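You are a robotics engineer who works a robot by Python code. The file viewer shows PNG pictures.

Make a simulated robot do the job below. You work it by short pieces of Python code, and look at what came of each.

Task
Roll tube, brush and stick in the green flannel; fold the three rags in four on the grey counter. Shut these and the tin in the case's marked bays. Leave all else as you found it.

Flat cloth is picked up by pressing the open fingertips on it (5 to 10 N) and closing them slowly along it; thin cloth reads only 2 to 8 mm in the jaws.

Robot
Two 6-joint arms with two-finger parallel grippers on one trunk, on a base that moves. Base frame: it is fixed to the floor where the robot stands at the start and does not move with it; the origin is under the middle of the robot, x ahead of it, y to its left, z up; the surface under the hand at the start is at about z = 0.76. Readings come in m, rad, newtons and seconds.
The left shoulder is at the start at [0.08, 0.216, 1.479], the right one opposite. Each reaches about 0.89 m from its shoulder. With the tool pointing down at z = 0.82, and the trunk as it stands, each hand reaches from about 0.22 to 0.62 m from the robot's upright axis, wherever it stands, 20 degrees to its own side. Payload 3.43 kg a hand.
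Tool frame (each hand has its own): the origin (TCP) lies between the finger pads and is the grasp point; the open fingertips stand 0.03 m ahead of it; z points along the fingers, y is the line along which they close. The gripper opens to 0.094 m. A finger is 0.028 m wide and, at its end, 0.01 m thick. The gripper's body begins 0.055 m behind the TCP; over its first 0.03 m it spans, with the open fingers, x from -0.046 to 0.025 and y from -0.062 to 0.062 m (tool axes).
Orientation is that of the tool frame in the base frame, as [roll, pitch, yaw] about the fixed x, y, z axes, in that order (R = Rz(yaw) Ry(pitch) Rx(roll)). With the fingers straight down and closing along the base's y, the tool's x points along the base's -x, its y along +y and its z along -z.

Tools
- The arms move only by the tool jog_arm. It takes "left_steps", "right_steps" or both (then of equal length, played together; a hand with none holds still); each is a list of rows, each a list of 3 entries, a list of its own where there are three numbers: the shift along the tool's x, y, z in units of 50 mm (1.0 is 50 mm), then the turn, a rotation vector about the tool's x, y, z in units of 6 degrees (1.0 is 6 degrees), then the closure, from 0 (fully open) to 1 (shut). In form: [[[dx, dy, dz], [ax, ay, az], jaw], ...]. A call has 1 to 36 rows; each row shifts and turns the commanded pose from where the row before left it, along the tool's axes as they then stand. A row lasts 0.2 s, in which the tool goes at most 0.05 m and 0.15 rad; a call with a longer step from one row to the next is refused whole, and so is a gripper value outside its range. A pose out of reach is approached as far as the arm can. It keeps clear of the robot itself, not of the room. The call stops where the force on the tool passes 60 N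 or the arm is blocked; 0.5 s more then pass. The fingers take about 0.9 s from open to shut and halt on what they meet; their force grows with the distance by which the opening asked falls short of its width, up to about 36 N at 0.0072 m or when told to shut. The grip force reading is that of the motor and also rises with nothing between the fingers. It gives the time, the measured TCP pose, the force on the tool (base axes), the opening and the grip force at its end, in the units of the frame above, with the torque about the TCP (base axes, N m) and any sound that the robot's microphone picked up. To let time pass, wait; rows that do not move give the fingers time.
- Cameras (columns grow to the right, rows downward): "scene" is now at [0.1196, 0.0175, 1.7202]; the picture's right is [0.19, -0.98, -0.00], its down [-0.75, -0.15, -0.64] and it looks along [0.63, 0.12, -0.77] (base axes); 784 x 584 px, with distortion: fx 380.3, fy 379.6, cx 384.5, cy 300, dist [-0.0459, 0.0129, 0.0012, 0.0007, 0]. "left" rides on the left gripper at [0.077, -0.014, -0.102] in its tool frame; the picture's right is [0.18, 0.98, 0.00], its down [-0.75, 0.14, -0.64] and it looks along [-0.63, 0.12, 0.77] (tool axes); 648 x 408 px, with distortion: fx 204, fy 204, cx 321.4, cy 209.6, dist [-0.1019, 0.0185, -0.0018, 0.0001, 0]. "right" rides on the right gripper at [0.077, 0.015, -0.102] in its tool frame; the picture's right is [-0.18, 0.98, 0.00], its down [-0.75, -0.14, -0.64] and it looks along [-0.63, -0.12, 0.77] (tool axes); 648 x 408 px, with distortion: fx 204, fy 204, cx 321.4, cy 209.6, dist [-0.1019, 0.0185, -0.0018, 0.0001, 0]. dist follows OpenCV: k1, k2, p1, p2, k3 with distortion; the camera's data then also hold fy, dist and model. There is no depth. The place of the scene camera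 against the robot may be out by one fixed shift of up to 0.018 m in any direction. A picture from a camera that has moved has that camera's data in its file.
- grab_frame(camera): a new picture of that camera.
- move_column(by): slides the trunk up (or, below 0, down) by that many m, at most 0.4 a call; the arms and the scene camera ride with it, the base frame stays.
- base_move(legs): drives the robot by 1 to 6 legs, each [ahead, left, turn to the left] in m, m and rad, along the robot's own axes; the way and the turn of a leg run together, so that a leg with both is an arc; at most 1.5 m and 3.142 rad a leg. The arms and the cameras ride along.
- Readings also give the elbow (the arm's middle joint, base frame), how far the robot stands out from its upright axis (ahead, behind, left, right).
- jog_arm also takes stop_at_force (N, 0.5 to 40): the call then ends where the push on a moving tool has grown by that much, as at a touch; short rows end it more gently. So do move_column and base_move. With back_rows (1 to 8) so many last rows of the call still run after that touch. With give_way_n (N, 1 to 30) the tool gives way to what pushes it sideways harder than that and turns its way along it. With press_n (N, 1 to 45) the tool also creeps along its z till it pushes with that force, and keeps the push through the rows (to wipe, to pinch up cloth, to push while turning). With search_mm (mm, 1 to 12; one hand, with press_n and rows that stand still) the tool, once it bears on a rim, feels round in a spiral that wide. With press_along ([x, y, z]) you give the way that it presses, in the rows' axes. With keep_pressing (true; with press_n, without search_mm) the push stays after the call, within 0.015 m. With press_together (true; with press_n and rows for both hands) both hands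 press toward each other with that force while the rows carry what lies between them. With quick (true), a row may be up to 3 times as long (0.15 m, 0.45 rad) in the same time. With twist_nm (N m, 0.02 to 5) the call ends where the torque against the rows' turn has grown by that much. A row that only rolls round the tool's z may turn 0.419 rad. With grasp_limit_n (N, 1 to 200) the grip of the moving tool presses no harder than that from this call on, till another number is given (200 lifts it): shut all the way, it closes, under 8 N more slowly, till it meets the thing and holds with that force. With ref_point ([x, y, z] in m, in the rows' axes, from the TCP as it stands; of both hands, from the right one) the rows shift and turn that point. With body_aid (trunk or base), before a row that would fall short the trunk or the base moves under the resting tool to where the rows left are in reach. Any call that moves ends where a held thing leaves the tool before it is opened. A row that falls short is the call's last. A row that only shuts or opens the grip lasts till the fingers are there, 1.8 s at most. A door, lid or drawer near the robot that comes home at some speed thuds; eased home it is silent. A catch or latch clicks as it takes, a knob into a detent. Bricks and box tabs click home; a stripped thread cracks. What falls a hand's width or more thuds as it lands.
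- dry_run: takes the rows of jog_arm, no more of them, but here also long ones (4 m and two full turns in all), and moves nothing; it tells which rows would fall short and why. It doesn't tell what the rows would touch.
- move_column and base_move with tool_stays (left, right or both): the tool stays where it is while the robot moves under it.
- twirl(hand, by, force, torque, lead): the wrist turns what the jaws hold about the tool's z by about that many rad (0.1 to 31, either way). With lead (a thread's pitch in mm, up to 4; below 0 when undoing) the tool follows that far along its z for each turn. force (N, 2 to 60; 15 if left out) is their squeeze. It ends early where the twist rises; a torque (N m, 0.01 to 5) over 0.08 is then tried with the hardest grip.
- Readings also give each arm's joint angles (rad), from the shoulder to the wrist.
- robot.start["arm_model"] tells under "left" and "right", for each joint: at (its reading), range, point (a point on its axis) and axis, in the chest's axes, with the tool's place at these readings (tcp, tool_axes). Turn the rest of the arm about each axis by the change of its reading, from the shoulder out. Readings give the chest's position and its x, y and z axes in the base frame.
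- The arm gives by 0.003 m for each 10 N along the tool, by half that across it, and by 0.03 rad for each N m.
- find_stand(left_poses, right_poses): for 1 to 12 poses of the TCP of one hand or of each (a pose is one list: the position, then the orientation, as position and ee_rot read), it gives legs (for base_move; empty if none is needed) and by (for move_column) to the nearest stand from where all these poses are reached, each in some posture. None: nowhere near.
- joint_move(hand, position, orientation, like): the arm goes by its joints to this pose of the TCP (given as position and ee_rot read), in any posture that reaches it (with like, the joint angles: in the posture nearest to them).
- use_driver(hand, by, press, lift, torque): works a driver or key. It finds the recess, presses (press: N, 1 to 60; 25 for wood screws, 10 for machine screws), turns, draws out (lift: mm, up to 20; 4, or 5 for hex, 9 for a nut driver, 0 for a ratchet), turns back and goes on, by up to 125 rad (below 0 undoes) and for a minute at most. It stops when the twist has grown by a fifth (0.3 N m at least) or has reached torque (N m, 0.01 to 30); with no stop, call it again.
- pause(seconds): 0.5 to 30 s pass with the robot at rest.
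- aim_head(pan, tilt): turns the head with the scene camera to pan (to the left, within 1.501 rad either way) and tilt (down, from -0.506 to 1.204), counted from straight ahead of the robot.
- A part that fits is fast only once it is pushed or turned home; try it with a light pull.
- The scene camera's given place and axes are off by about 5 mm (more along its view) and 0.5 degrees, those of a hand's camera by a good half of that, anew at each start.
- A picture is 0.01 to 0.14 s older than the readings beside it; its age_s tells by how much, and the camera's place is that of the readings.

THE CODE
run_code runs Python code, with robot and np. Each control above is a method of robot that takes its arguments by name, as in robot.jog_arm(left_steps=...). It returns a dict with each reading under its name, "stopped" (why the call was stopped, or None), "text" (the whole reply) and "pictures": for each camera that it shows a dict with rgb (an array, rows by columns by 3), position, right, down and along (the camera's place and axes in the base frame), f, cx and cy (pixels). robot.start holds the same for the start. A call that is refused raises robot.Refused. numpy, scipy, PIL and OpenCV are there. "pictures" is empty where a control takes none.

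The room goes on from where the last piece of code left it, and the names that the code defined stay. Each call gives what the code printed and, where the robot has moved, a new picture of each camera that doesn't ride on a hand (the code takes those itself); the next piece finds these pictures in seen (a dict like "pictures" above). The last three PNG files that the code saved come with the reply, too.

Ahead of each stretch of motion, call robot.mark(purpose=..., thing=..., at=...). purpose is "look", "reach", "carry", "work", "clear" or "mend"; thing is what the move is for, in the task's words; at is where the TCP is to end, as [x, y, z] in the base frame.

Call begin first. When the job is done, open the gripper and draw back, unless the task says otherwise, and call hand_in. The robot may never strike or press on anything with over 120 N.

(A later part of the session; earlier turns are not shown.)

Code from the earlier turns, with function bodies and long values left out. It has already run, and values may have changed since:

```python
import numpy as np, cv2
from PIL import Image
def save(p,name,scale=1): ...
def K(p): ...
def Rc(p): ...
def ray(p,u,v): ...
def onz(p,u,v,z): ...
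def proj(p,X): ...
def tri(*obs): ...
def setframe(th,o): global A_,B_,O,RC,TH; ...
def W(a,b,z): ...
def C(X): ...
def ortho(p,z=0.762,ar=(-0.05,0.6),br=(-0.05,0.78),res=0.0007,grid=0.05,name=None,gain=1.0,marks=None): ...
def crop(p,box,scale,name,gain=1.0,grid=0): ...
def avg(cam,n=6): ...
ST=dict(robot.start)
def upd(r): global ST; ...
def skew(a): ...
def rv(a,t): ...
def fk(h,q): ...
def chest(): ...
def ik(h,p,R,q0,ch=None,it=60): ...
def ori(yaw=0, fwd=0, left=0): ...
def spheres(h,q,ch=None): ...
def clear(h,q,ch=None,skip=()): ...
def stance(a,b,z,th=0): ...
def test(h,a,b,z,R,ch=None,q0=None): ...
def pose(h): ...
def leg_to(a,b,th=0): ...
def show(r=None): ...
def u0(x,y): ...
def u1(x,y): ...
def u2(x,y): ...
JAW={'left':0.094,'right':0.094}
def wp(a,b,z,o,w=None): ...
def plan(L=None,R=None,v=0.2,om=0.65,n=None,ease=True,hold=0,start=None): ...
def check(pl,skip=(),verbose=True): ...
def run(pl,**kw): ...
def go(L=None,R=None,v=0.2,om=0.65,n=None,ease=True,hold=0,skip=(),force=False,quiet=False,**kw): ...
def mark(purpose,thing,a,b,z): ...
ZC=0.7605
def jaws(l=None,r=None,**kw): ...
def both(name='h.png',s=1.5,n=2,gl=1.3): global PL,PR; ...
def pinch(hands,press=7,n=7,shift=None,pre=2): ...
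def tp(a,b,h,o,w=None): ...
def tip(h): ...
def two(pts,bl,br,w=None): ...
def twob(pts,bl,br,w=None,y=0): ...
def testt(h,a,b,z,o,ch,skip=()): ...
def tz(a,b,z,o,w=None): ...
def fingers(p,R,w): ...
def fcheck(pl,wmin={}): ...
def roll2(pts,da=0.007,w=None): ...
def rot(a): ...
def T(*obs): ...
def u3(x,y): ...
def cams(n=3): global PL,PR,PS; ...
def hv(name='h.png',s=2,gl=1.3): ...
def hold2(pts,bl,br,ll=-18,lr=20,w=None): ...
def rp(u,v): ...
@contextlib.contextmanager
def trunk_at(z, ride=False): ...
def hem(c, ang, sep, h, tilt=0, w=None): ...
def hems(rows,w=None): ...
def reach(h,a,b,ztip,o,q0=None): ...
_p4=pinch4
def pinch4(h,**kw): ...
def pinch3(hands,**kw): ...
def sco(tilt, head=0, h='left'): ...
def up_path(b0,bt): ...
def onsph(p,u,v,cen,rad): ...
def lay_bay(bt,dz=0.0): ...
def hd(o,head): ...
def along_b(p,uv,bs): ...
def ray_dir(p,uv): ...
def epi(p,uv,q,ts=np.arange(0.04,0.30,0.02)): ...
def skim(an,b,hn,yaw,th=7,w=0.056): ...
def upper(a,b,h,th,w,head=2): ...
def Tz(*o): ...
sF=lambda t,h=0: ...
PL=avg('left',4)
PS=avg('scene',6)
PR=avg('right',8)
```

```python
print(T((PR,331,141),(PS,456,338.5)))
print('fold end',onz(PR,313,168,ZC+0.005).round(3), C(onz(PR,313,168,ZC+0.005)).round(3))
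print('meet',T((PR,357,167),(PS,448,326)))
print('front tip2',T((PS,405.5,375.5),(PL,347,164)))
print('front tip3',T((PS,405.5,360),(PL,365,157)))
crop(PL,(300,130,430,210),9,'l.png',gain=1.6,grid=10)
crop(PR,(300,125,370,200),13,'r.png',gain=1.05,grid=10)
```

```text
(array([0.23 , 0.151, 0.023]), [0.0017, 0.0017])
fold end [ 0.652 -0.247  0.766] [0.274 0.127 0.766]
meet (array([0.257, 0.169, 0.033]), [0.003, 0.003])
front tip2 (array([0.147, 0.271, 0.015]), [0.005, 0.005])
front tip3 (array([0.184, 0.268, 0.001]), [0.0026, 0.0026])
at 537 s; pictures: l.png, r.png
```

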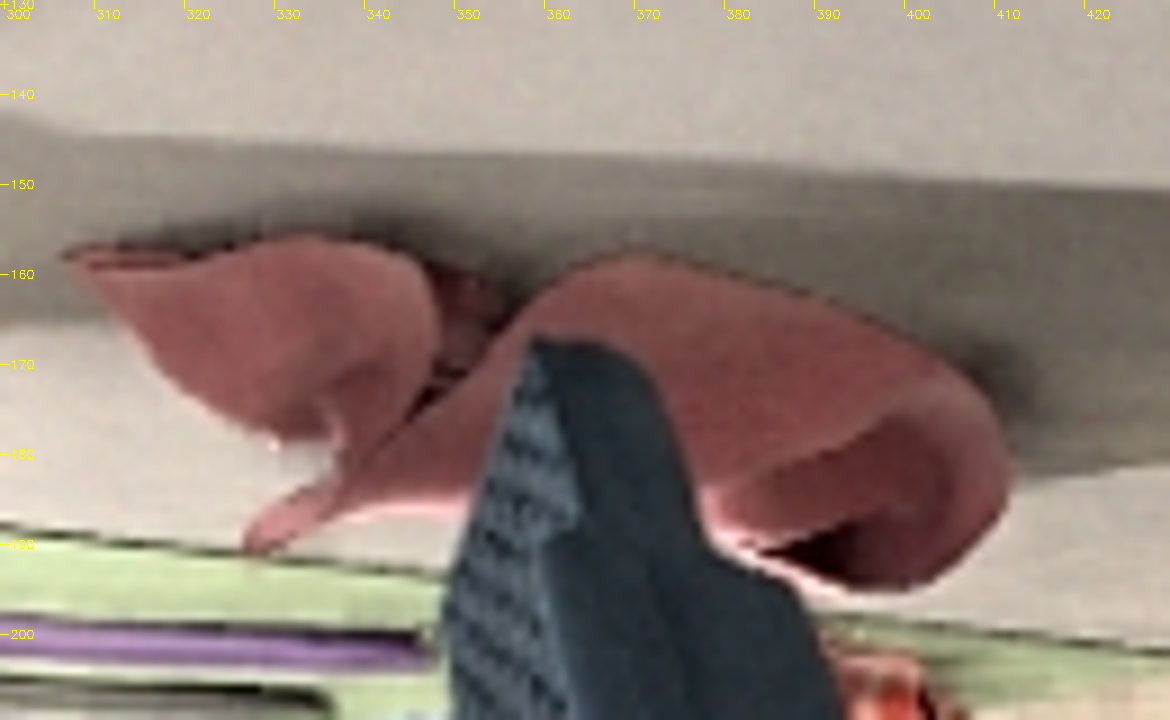

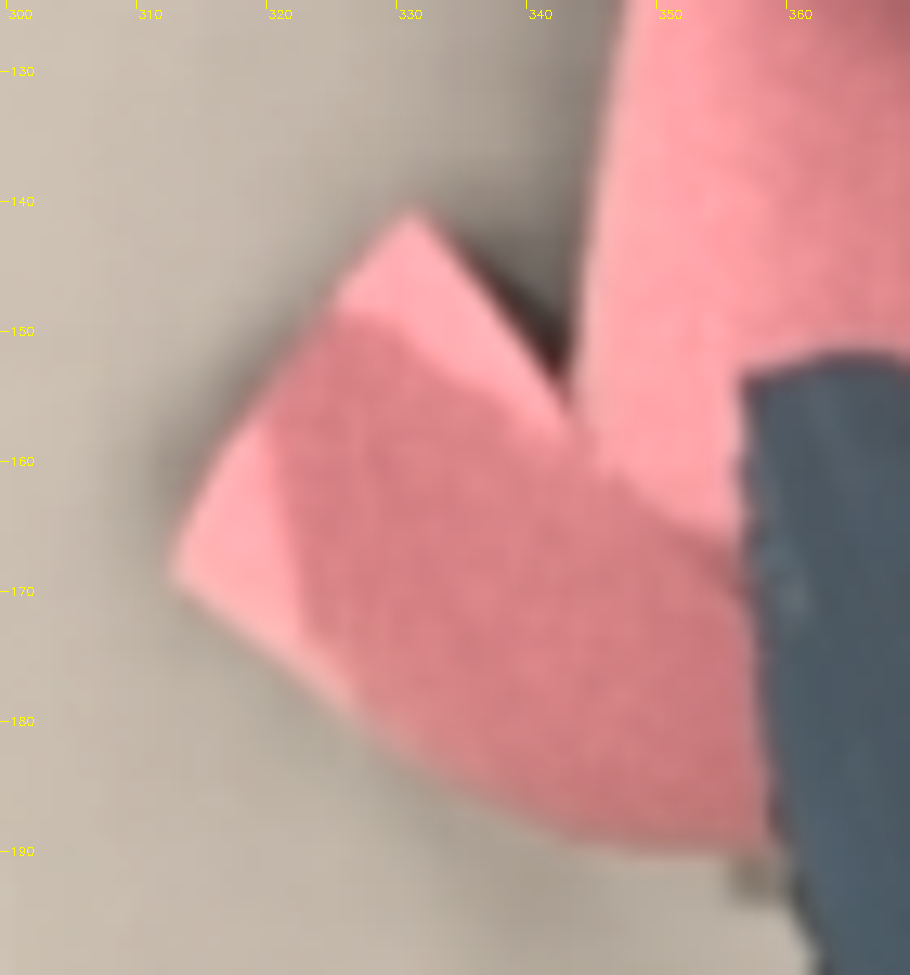

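```python
hdg=28; ux=np.array([np.cos(np.radians(hdg)),np.sin(np.radians(hdg))]); ut=np.array([ux[1],-ux[0]])
c0=np.array([0.231,0.151])
def cs(s,t,h,tilt=55,w=0.03):
    p=c0+s*ux+t*ut; return tp(p[0],p[1],h,sco(tilt,hdg,'left'),w)
P1=[tp(0.205,0.125,0.058,(-35,33,8),0.036),cs(-0.03,0.010,0.034,52),cs(-0.015,0.010,0.026)]
P2=[cs(0.02,0.010,0.025)]
pl=plan(None,P1+P2,0.12,0.7,None,True,0); ok=check(pl,('counter',))
print([clear('right',ik('right',p[0],p[1],np.array(ST['right_joint angles']))[0]) for p in P2])
```

```text
right rows 13 ikerr 0.0000@10 clear (0.024, 'fore-shelf', 0) dq 0.14 qend [ 0.12 -0.06  1.61  0.69 -0.82  0.68]
arm-arm (0.241, 'body', 'body', 0)
[(0.027, 'body-counter')]
at 537 s; pictures: none, as the robot has not moved
```

```python
mark('reach','pink rag',0.232,0.14,ZC+0.042)
go(R=P1,v=0.12,om=0.7)
cams(4)
crop(PR,(230,90,430,260),6,'r.png',gain=1.0,grid=10)
crop(PS,(410,290,510,400),9,'s.png',gain=1.1,grid=10)
print(proj(PR,W(0.231,0.151,ZC+0.023)),proj(PR,W(0.257,0.169,ZC+0.033)))
```

```text
right rows 12 ikerr 0.0000@10 clear (0.024, 'fore-shelf', 0) dq 0.13 qend [ 0.19 -0.14  1.7   0.73 -0.87  0.61]
arm-arm (0.241, 'body', 'body', 0)
t=540.2 stopped=None
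 left C=[0.0879 0.431  0.8675] w=0.0486 gf=0.0 F=[-1.8  1.   1.3]
 right C=[0.2006 0.1234 0.8032] w=0.0304 gf=0.1 F=[-1.2 -0.1 -3.7]
 chest [-0.327  0.317  1.325]
 right joints allow a turn about the tool's z of: [2.269, -3.491]
[[327.74821614 154.33423197]] [[358.14819139 134.40620266]]
at 540 s; pictures: scene, r.png, s.png
```

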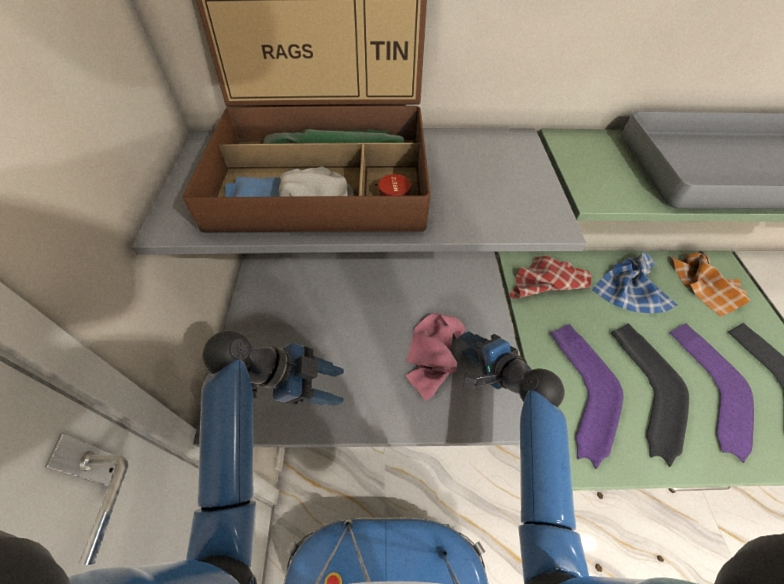

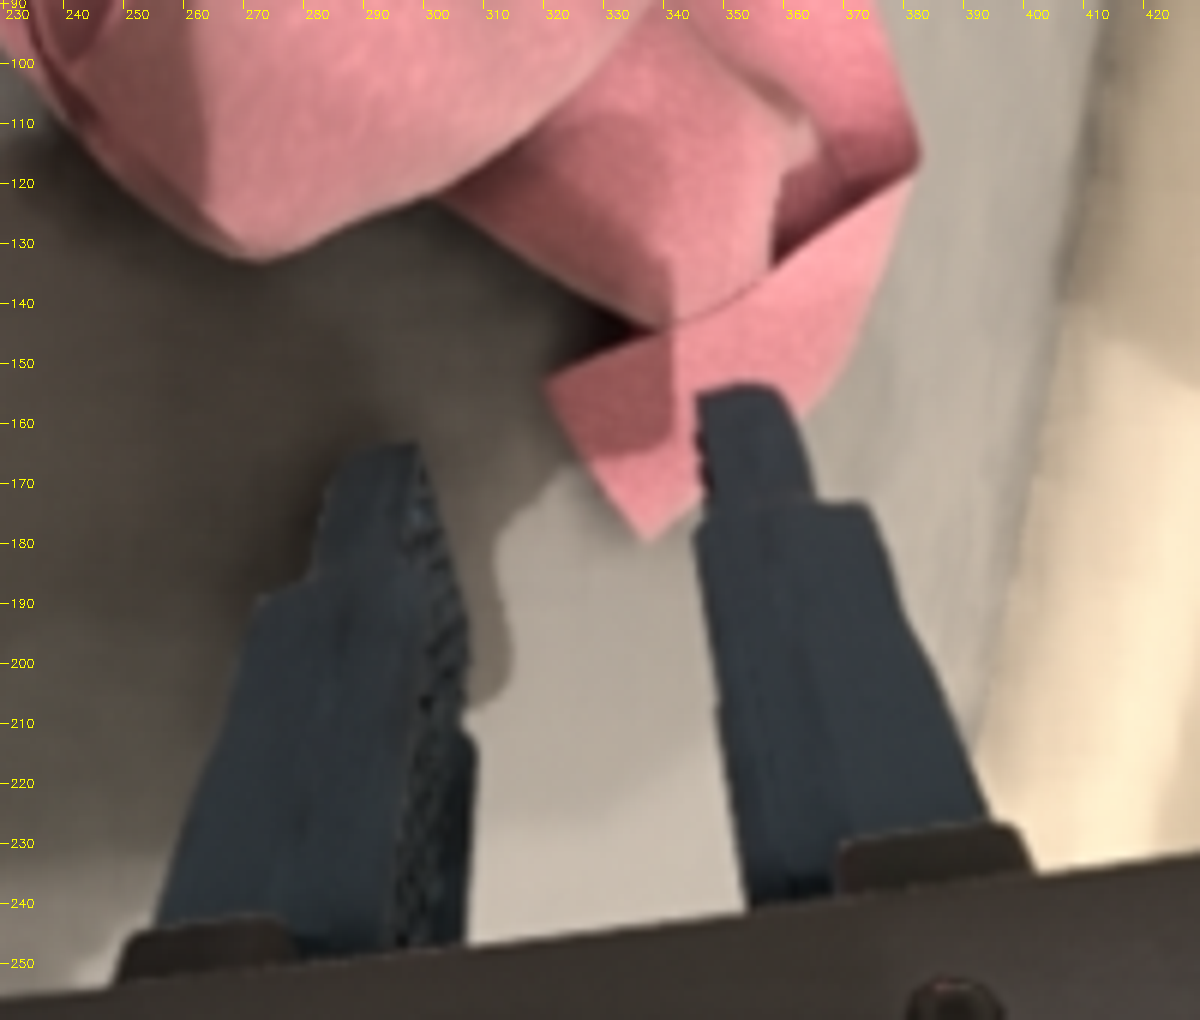

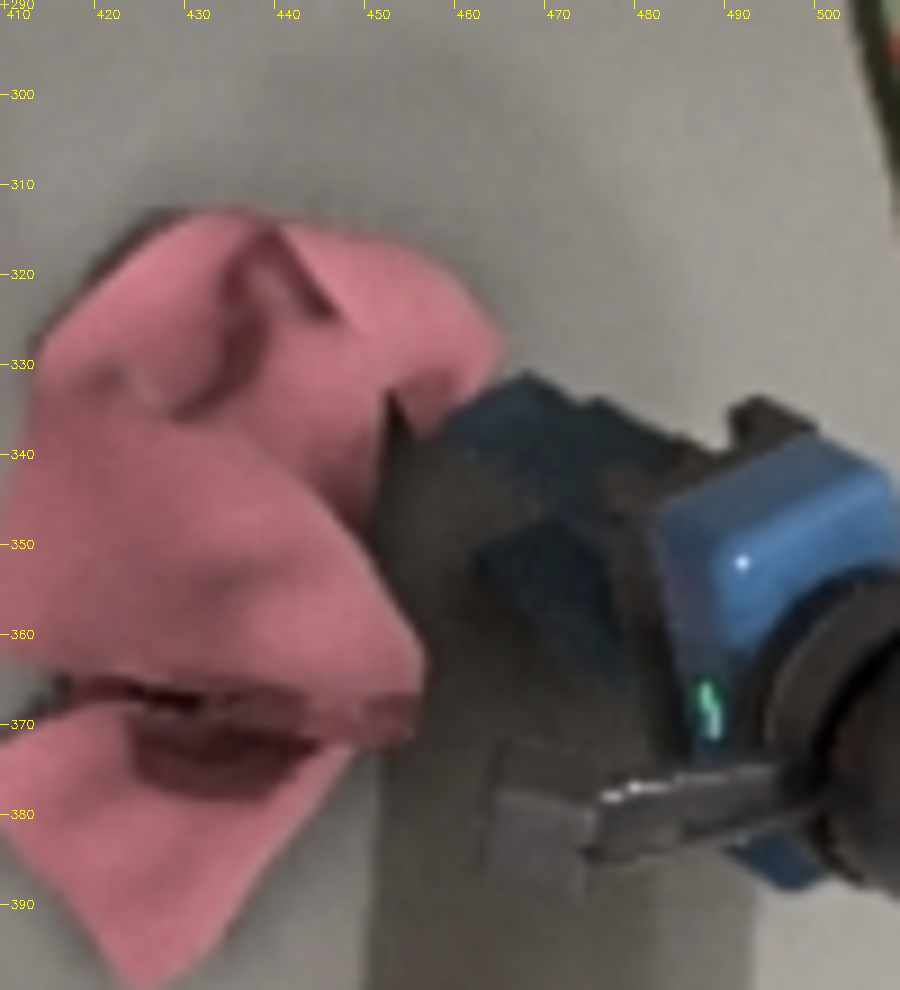

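```python
print(T((PR,319,153),(PS,455.5,339)))
for h in (0.004,0.008,0.012,0.016,0.023):
    X=W(0.235-(h-0.015)*0.55,0.152-(h-0.015)*0.06,ZC+h); print(h,proj(PR,X).round(1),(C(onz(PR,319,153,ZC+h))-[0,0,ZC]).round(4))
print(T((PR,337,180),(PS,465.5,328)), T((PR,358,134),(PS,447,325)))
```

```text
(array([0.236, 0.15 , 0.011]), [0.0013, 0.0013])
0.004 [[316.3 150.2]] [0.2452 0.1505 0.004 ]
0.008 [[318.5 150.9]] [0.2399 0.1507 0.008 ]
0.012 [[320.7 151.6]] [0.2345 0.151  0.012 ]
0.016 [[323.1 152.3]] [0.2291 0.1512 0.016 ]
0.023 [[327.5 153.6]] [0.2198 0.1516 0.023 ]
(array([0.266, 0.124, 0.014]), [0.0027, 0.0027]) (array([0.264, 0.169, 0.029]), [0.0007, 0.0007])
at 540 s; pictures: none, as the robot has not moved
```

```python
c0=np.array([0.237,0.151])
go(R=[cs(-0.008,0.011,0.022,52,0.036),cs(0.027,0.011,0.022,52,0.036)],v=0.05)
cams(4)
crop(PR,(230,90,430,260),6,'r.png',gain=1.1,grid=10)
crop(PS,(410,290,510,400),9,'s.png',gain=1.1,grid=10)
```

```text
right rows 6 ikerr 0.0000@6 clear (0.028, 'body-counter', 0) dq 0.04 qend [ 0.1  -0.01  1.58  0.61 -0.86  0.75]
arm-arm (0.248, 'body', 'cam', 6)
t=541.7 stopped=None
 left C=[0.0879 0.431  0.8675] w=0.0486 gf=0.0 F=[-1.8  1.   1.6]
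 right C=[0.2455 0.1434 0.801 ] w=0.0364 gf=0.0 F=[ 0.4  1.7 -1.7]
 chest [-0.327  0.317  1.325]
 right joints allow a turn about the tool's z of: [2.269, -3.665]
at 542 s; pictures: scene, r.png, s.png
```

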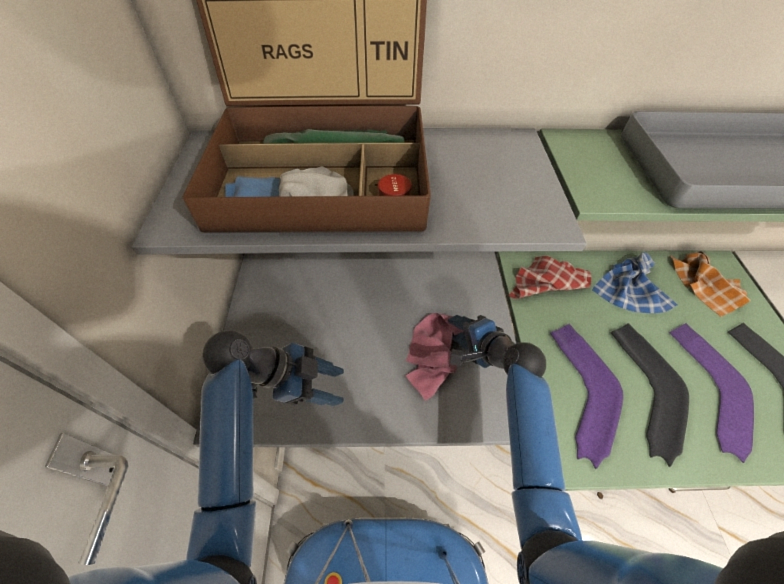

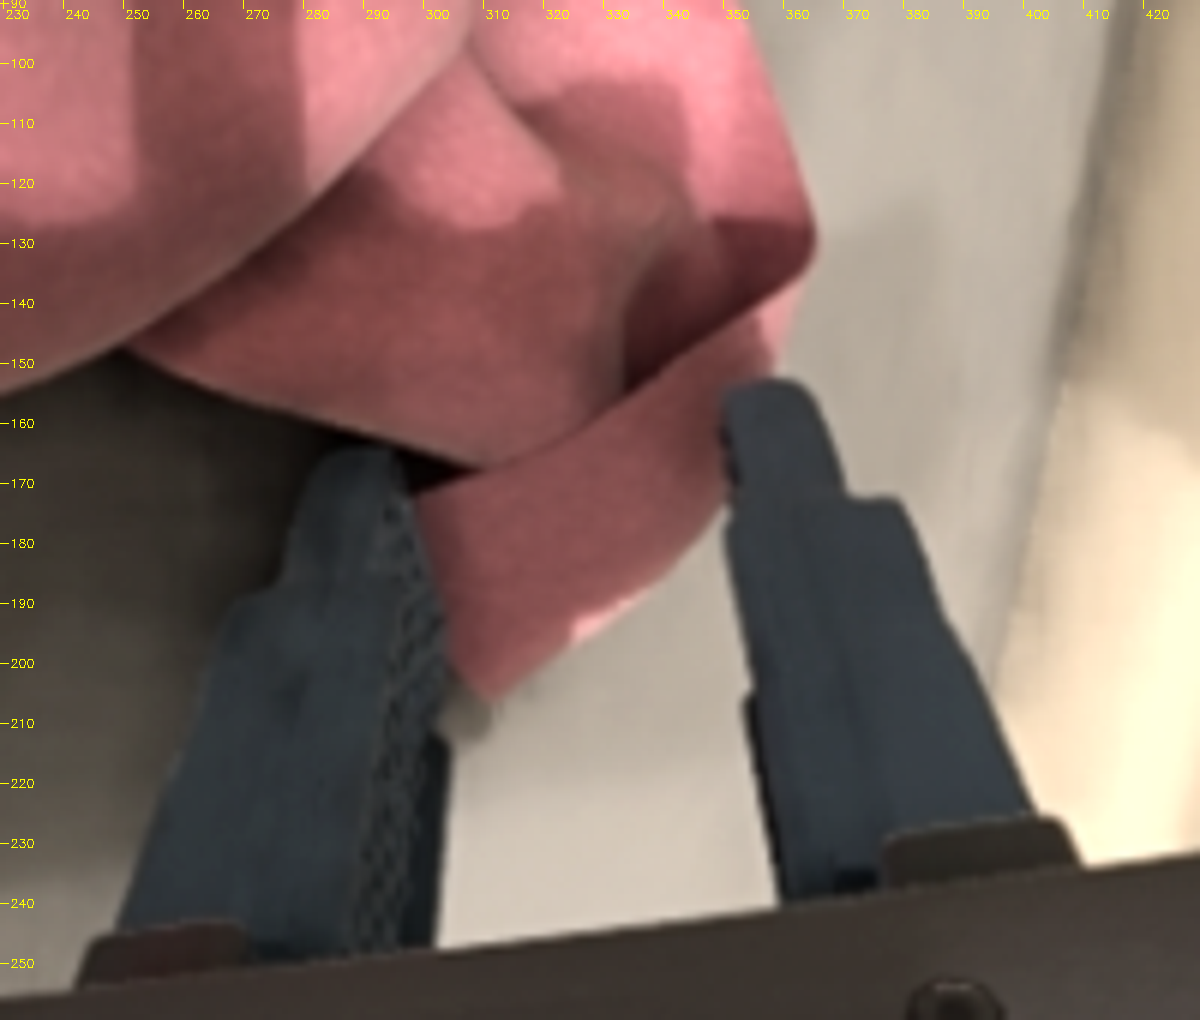

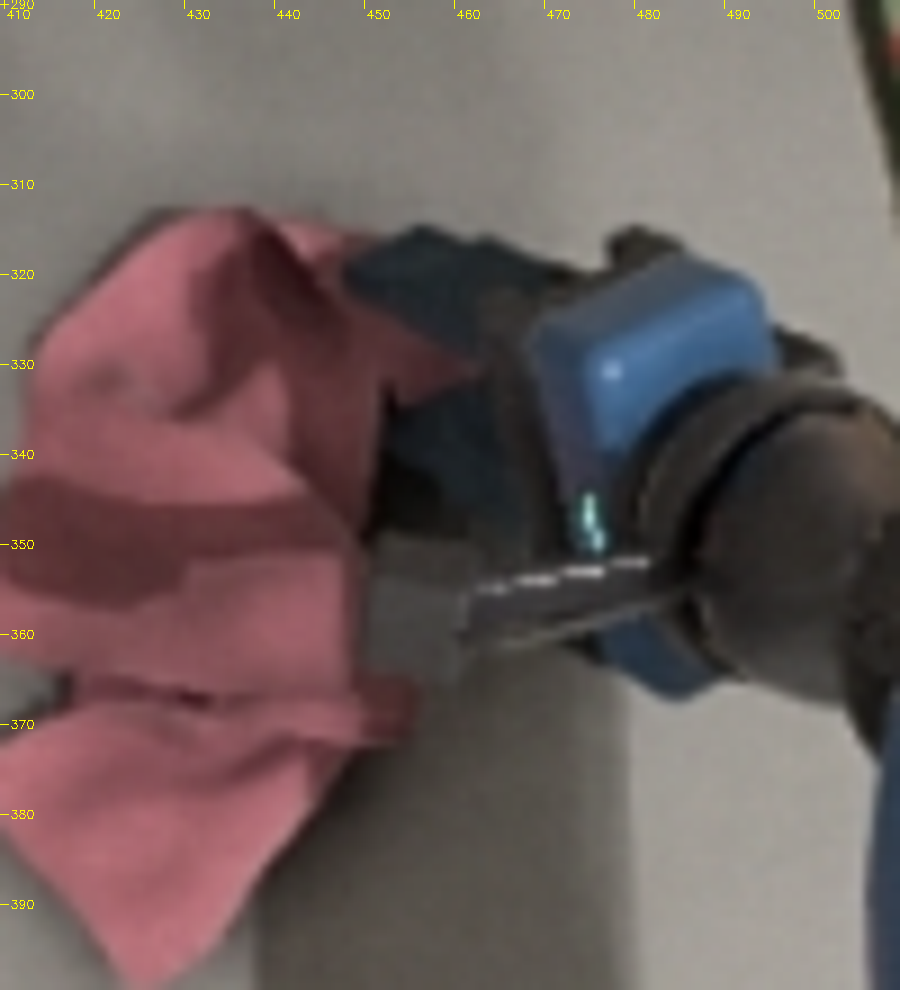

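```python
crop(PL,(300,130,430,210),9,'l.png',gain=1.6,grid=10)
print(T((PS,455,371.5),(PL,327,190)))
print(T((PS,441,372.5),(PL,337,181)))
print(T((PS,456,362),(PL,335,188)))
crop(PR,(100,60,330,230),5,'r.png',gain=1.1,grid=10)
```

```text
(array([0.144, 0.163, 0.033]), [0.0014, 0.0014])
(array([0.153, 0.192, 0.019]), [0.0054, 0.0054])
(array([0.166, 0.157, 0.027]), [0.0026, 0.0026])
at 542 s; pictures: l.png, r.png
```

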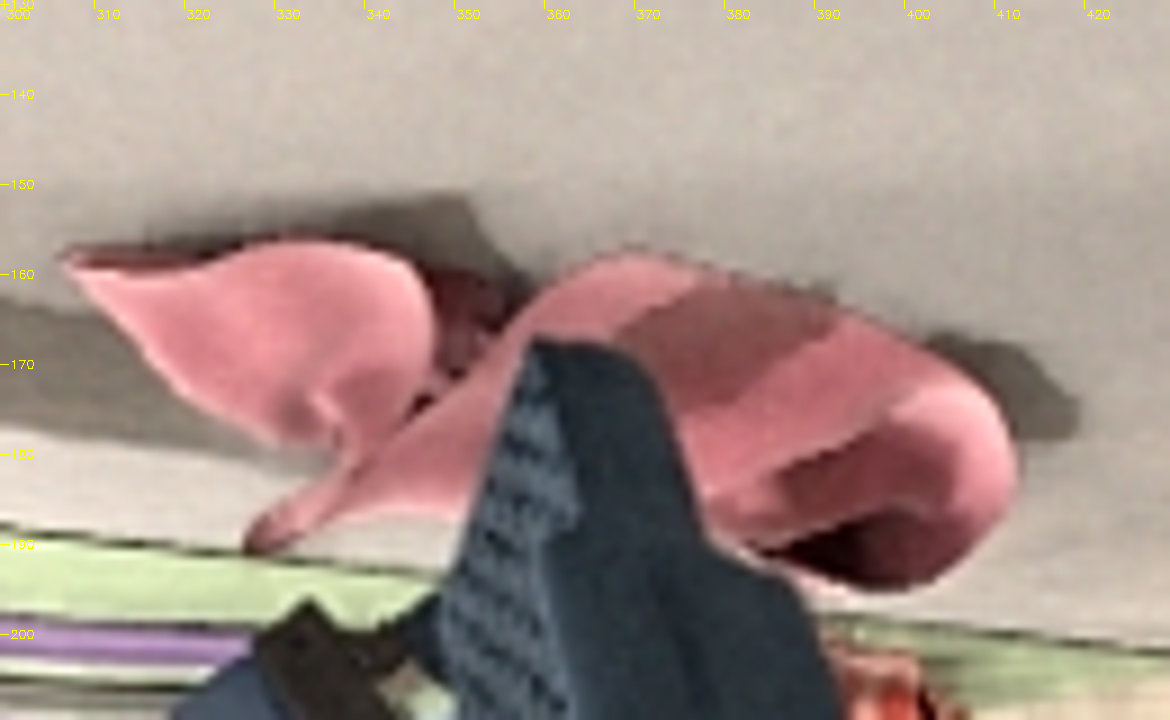

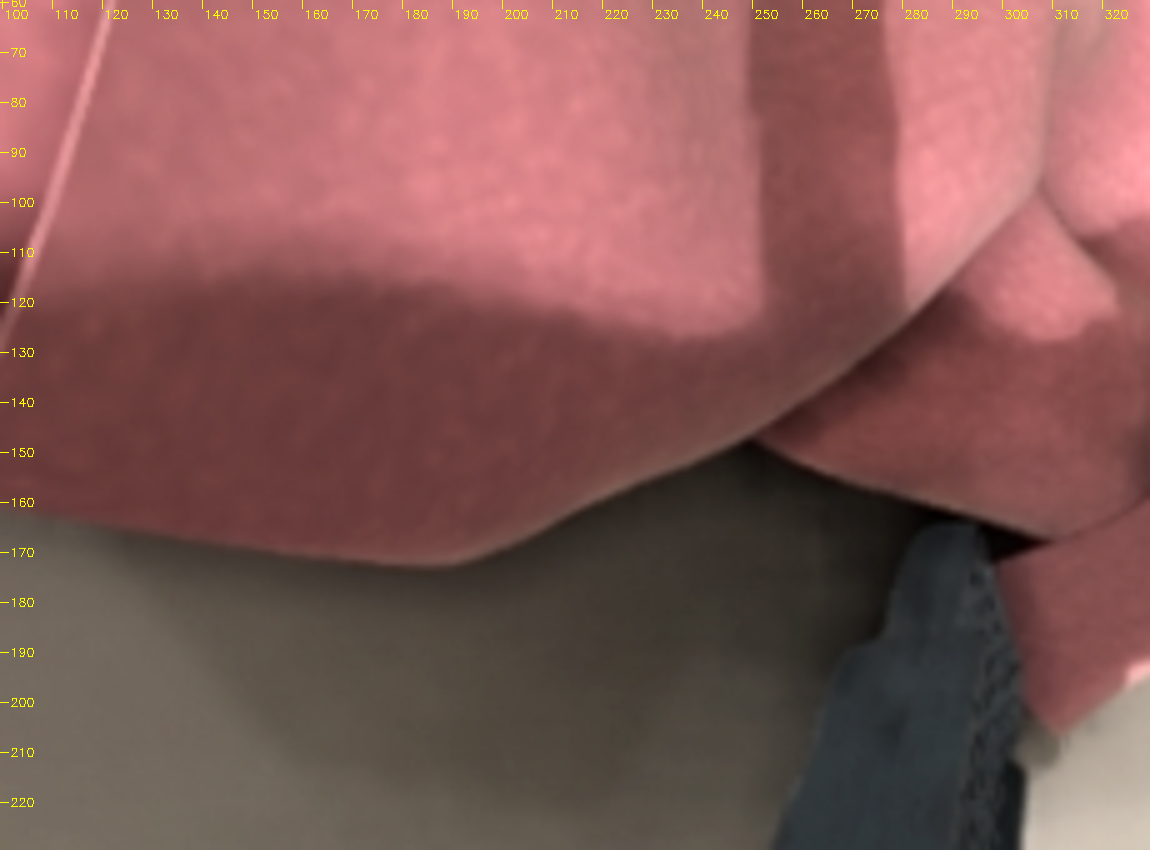

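```python
import inspect, linecache
show()
```

```text
t=541.7 stopped=None
 left C=[0.0879 0.431  0.8675] w=0.0486 gf=0.0 F=[-1.8  1.   1.6]
 right C=[0.2455 0.1434 0.801 ] w=0.0364 gf=0.0 F=[ 0.4  1.7 -1.7]
 chest [-0.327  0.317  1.325]
 right joints allow a turn about the tool's z of: [2.269, -3.665]
at 542 s; pictures: none, as the robot has not moved
```

```python
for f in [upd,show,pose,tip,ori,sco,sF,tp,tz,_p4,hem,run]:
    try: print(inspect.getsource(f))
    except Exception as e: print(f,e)
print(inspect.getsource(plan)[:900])
cams(4)
hv('h.png',2)
ortho(PS,z=ZC+0.01,ar=(-0.05,0.45),br=(0.0,0.5),res=0.0006,name='o.png',gain=1.3)
Image.fromarray(PS['rgb']).resize((1568,1168),Image.BICUBIC).save('s.png')
```

```text
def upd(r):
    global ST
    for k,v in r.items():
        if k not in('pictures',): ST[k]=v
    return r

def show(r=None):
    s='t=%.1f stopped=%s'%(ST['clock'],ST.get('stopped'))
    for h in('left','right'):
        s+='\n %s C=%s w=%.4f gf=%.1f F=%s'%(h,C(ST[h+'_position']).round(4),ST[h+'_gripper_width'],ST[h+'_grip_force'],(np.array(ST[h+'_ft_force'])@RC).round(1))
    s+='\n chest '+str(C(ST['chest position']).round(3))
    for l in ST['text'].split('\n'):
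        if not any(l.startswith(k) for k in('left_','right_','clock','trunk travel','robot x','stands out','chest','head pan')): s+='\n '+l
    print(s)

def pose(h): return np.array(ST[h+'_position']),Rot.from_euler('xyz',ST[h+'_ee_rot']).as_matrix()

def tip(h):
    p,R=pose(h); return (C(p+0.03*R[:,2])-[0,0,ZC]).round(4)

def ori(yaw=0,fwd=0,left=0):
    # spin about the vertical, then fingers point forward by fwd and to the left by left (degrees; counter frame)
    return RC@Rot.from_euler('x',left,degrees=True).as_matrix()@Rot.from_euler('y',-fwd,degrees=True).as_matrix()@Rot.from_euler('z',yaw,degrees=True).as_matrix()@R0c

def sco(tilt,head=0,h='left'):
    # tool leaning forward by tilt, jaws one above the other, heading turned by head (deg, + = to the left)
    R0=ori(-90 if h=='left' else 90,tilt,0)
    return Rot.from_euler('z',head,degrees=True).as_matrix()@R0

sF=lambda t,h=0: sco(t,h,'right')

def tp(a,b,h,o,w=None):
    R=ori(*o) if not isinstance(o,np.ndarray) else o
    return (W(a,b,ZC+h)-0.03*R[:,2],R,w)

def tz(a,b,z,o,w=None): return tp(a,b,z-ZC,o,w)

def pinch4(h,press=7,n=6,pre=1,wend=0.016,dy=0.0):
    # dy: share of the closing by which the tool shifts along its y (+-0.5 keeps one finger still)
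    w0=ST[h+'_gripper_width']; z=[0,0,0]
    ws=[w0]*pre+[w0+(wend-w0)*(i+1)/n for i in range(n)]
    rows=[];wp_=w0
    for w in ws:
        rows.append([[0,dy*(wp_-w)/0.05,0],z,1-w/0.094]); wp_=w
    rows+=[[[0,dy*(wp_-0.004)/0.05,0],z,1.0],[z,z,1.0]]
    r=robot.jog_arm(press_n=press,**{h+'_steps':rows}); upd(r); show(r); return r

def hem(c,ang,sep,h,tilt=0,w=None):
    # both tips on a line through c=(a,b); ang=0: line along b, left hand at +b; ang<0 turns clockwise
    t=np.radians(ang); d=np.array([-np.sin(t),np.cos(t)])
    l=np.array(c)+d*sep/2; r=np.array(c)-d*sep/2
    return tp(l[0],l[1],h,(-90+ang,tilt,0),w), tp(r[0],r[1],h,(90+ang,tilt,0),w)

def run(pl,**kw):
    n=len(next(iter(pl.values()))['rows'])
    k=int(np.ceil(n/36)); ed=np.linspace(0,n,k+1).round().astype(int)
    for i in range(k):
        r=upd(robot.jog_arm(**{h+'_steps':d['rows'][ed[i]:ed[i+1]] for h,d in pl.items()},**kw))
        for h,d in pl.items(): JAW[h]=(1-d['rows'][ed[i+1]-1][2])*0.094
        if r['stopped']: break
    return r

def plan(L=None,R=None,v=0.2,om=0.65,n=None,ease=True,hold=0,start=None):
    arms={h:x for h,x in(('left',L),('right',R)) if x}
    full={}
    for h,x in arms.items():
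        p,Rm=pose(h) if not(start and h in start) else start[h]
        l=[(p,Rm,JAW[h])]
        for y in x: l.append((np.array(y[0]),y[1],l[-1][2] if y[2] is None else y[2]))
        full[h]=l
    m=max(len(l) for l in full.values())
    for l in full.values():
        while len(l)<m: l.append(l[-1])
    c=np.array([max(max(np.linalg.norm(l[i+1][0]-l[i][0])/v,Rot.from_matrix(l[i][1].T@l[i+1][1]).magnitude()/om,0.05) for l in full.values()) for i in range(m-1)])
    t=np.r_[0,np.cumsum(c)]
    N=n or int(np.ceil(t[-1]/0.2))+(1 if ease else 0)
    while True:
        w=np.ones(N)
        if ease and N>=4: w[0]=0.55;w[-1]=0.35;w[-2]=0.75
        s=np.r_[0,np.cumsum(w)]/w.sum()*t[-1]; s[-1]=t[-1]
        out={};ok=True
at 542 s; pictures: h.png, o.png, s.png
```

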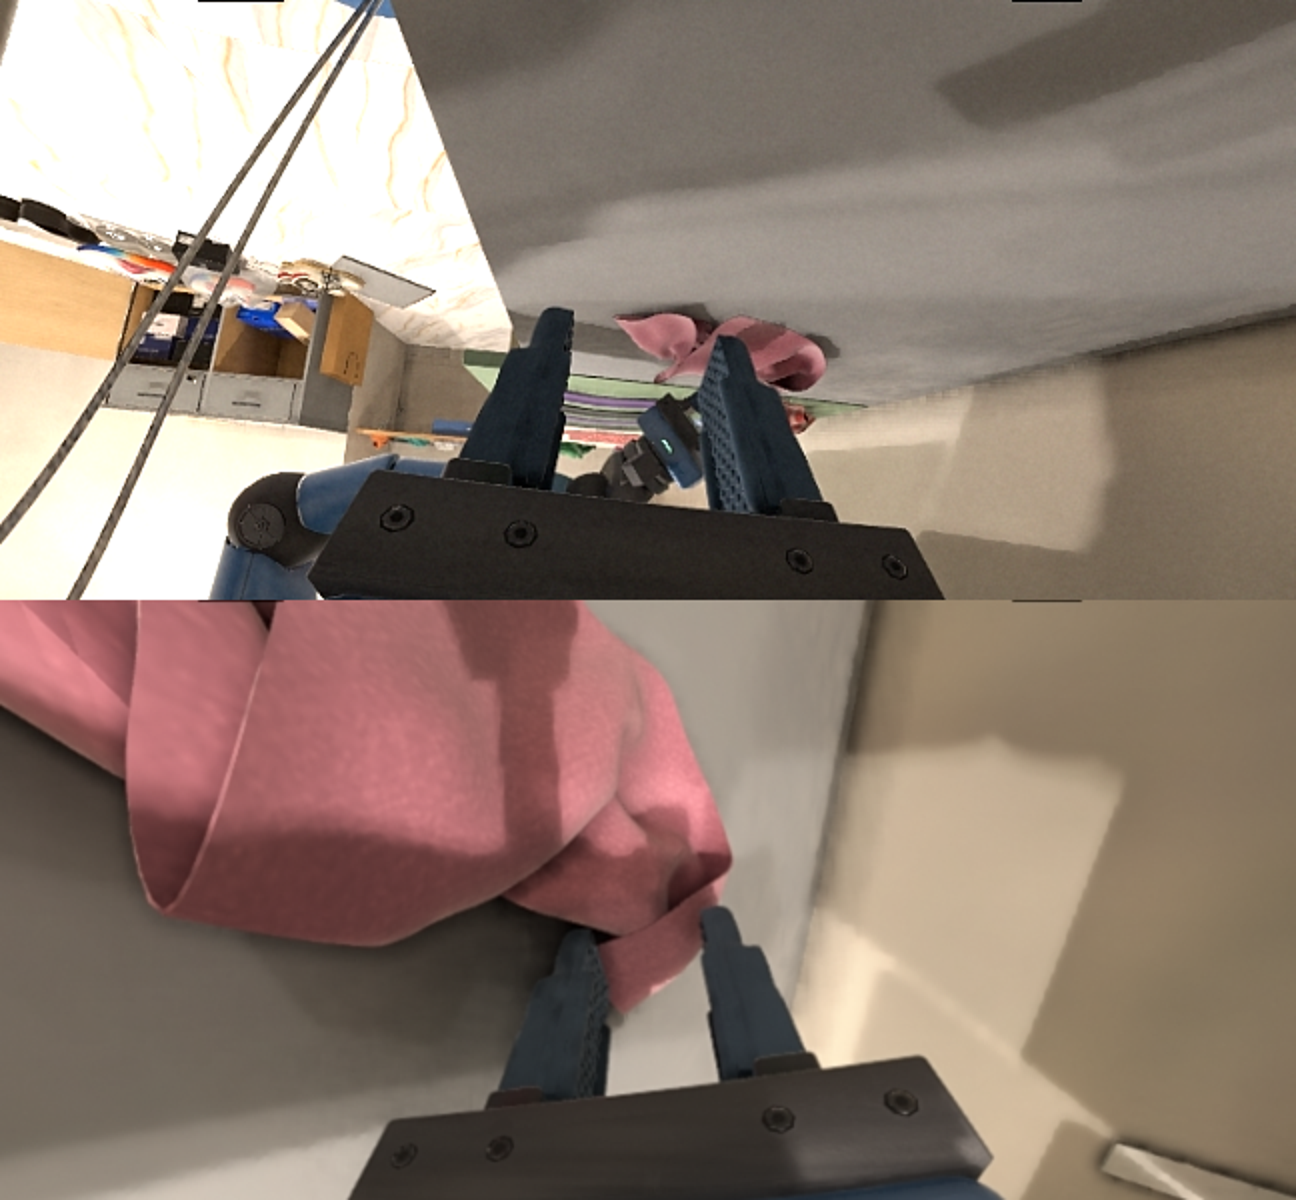

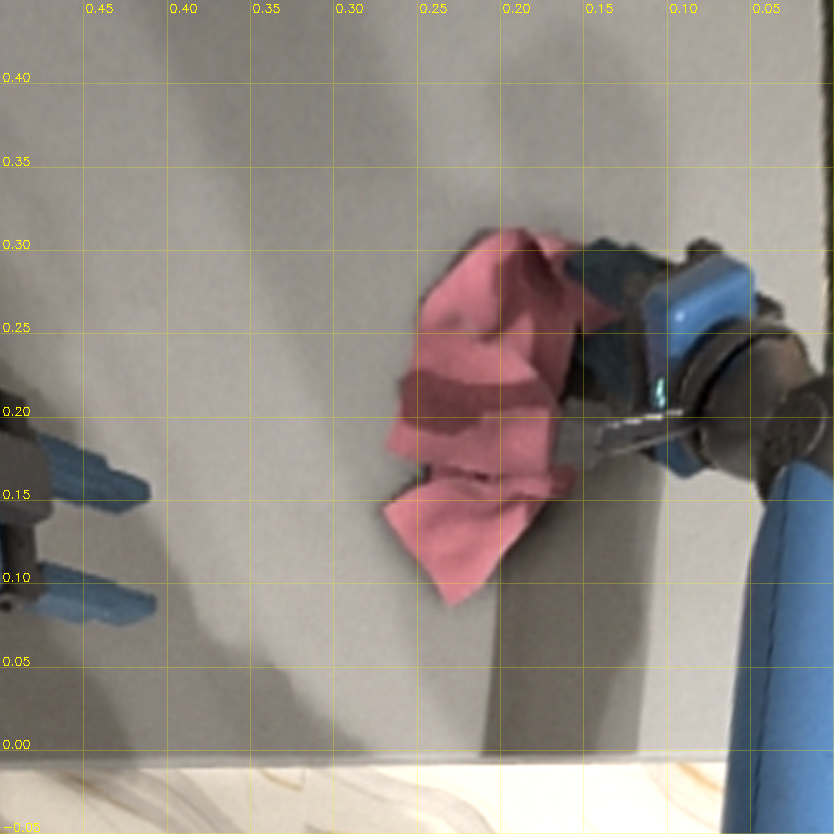

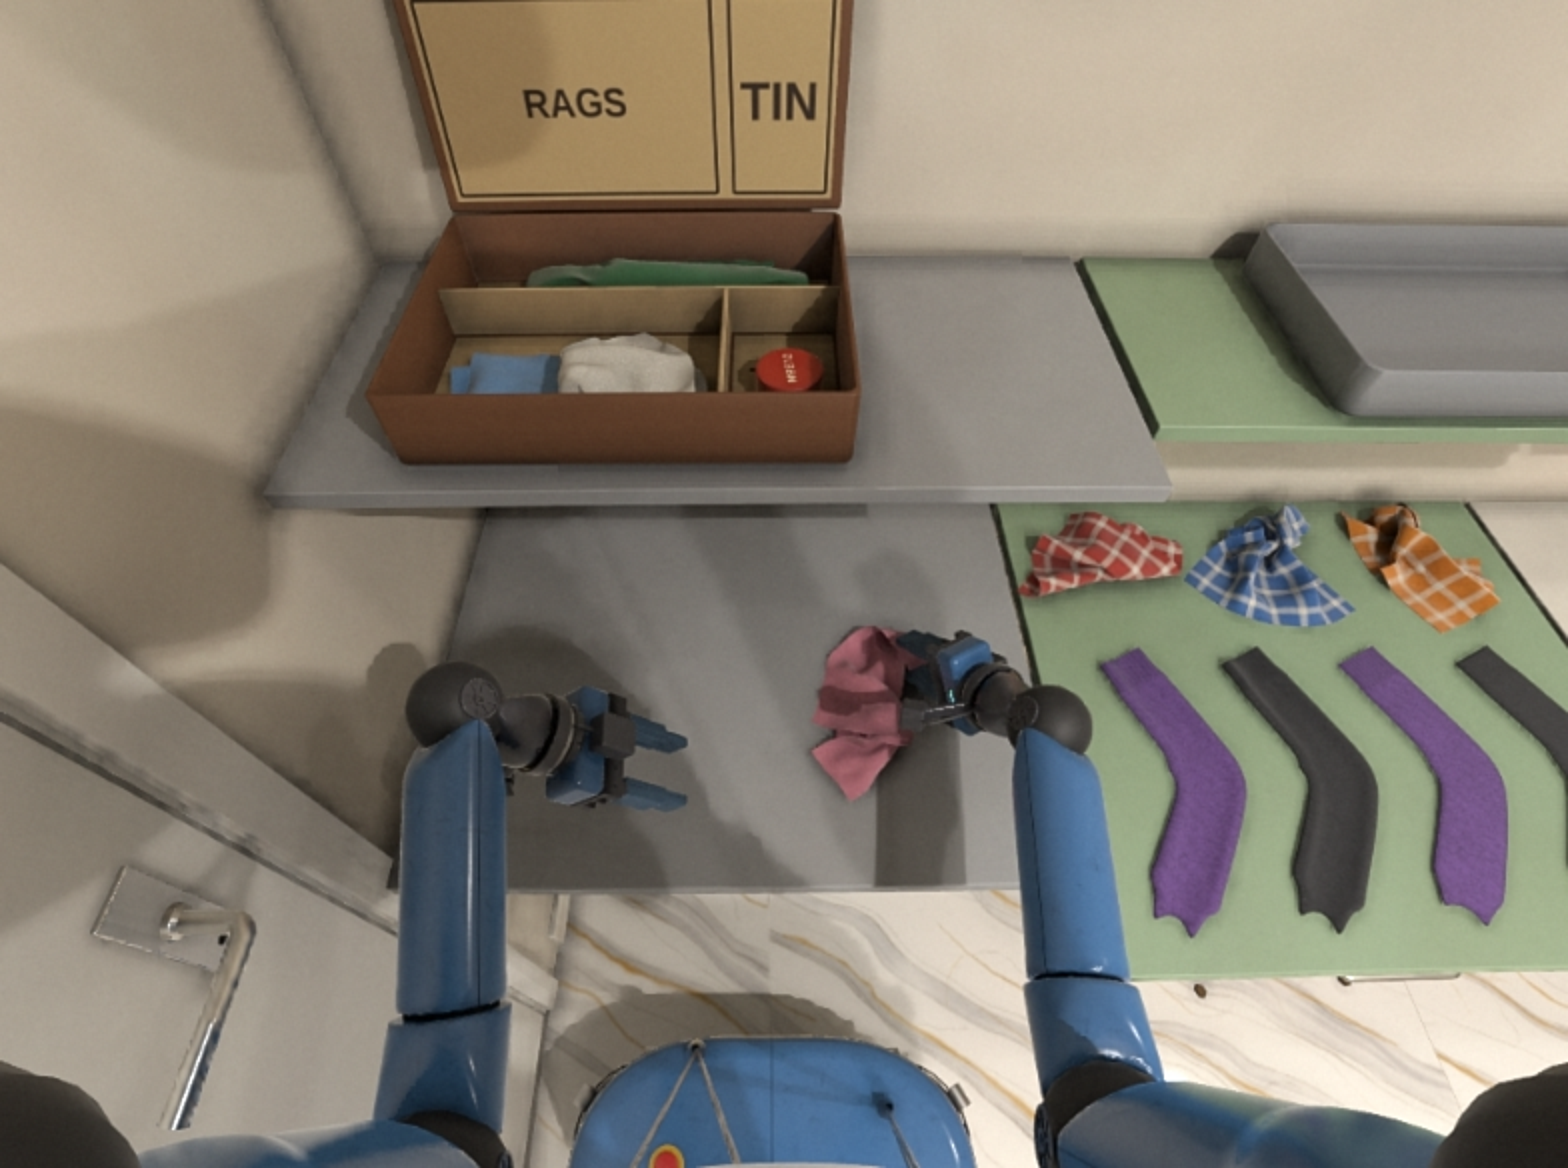

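```python
crop(PR,(200,60,440,260),5,'c.png',gain=1.5,grid=20)
crop(PL,(280,130,440,220),7,'c2.png',gain=1.4,grid=20)
crop(PS,(390,300,520,410),9,'c3.png',gain=1.4,grid=10)
print(tip('right'),JAW)
p,R=pose('right')
print(C(PR['position'])-[0,0,ZC], (R.T@RC).round(2))
```

```text
[0.2663 0.1546 0.0221] {'left': 0.049999999999999996, 'right': 0.036}
[0.14639906 0.17749184 0.1142    ] [[-0.47  0.88  0.  ]
 [ 0.54  0.29  0.79]
 [ 0.7   0.37 -0.61]]
at 542 s; pictures: c.png, c2.png, c3.png
```

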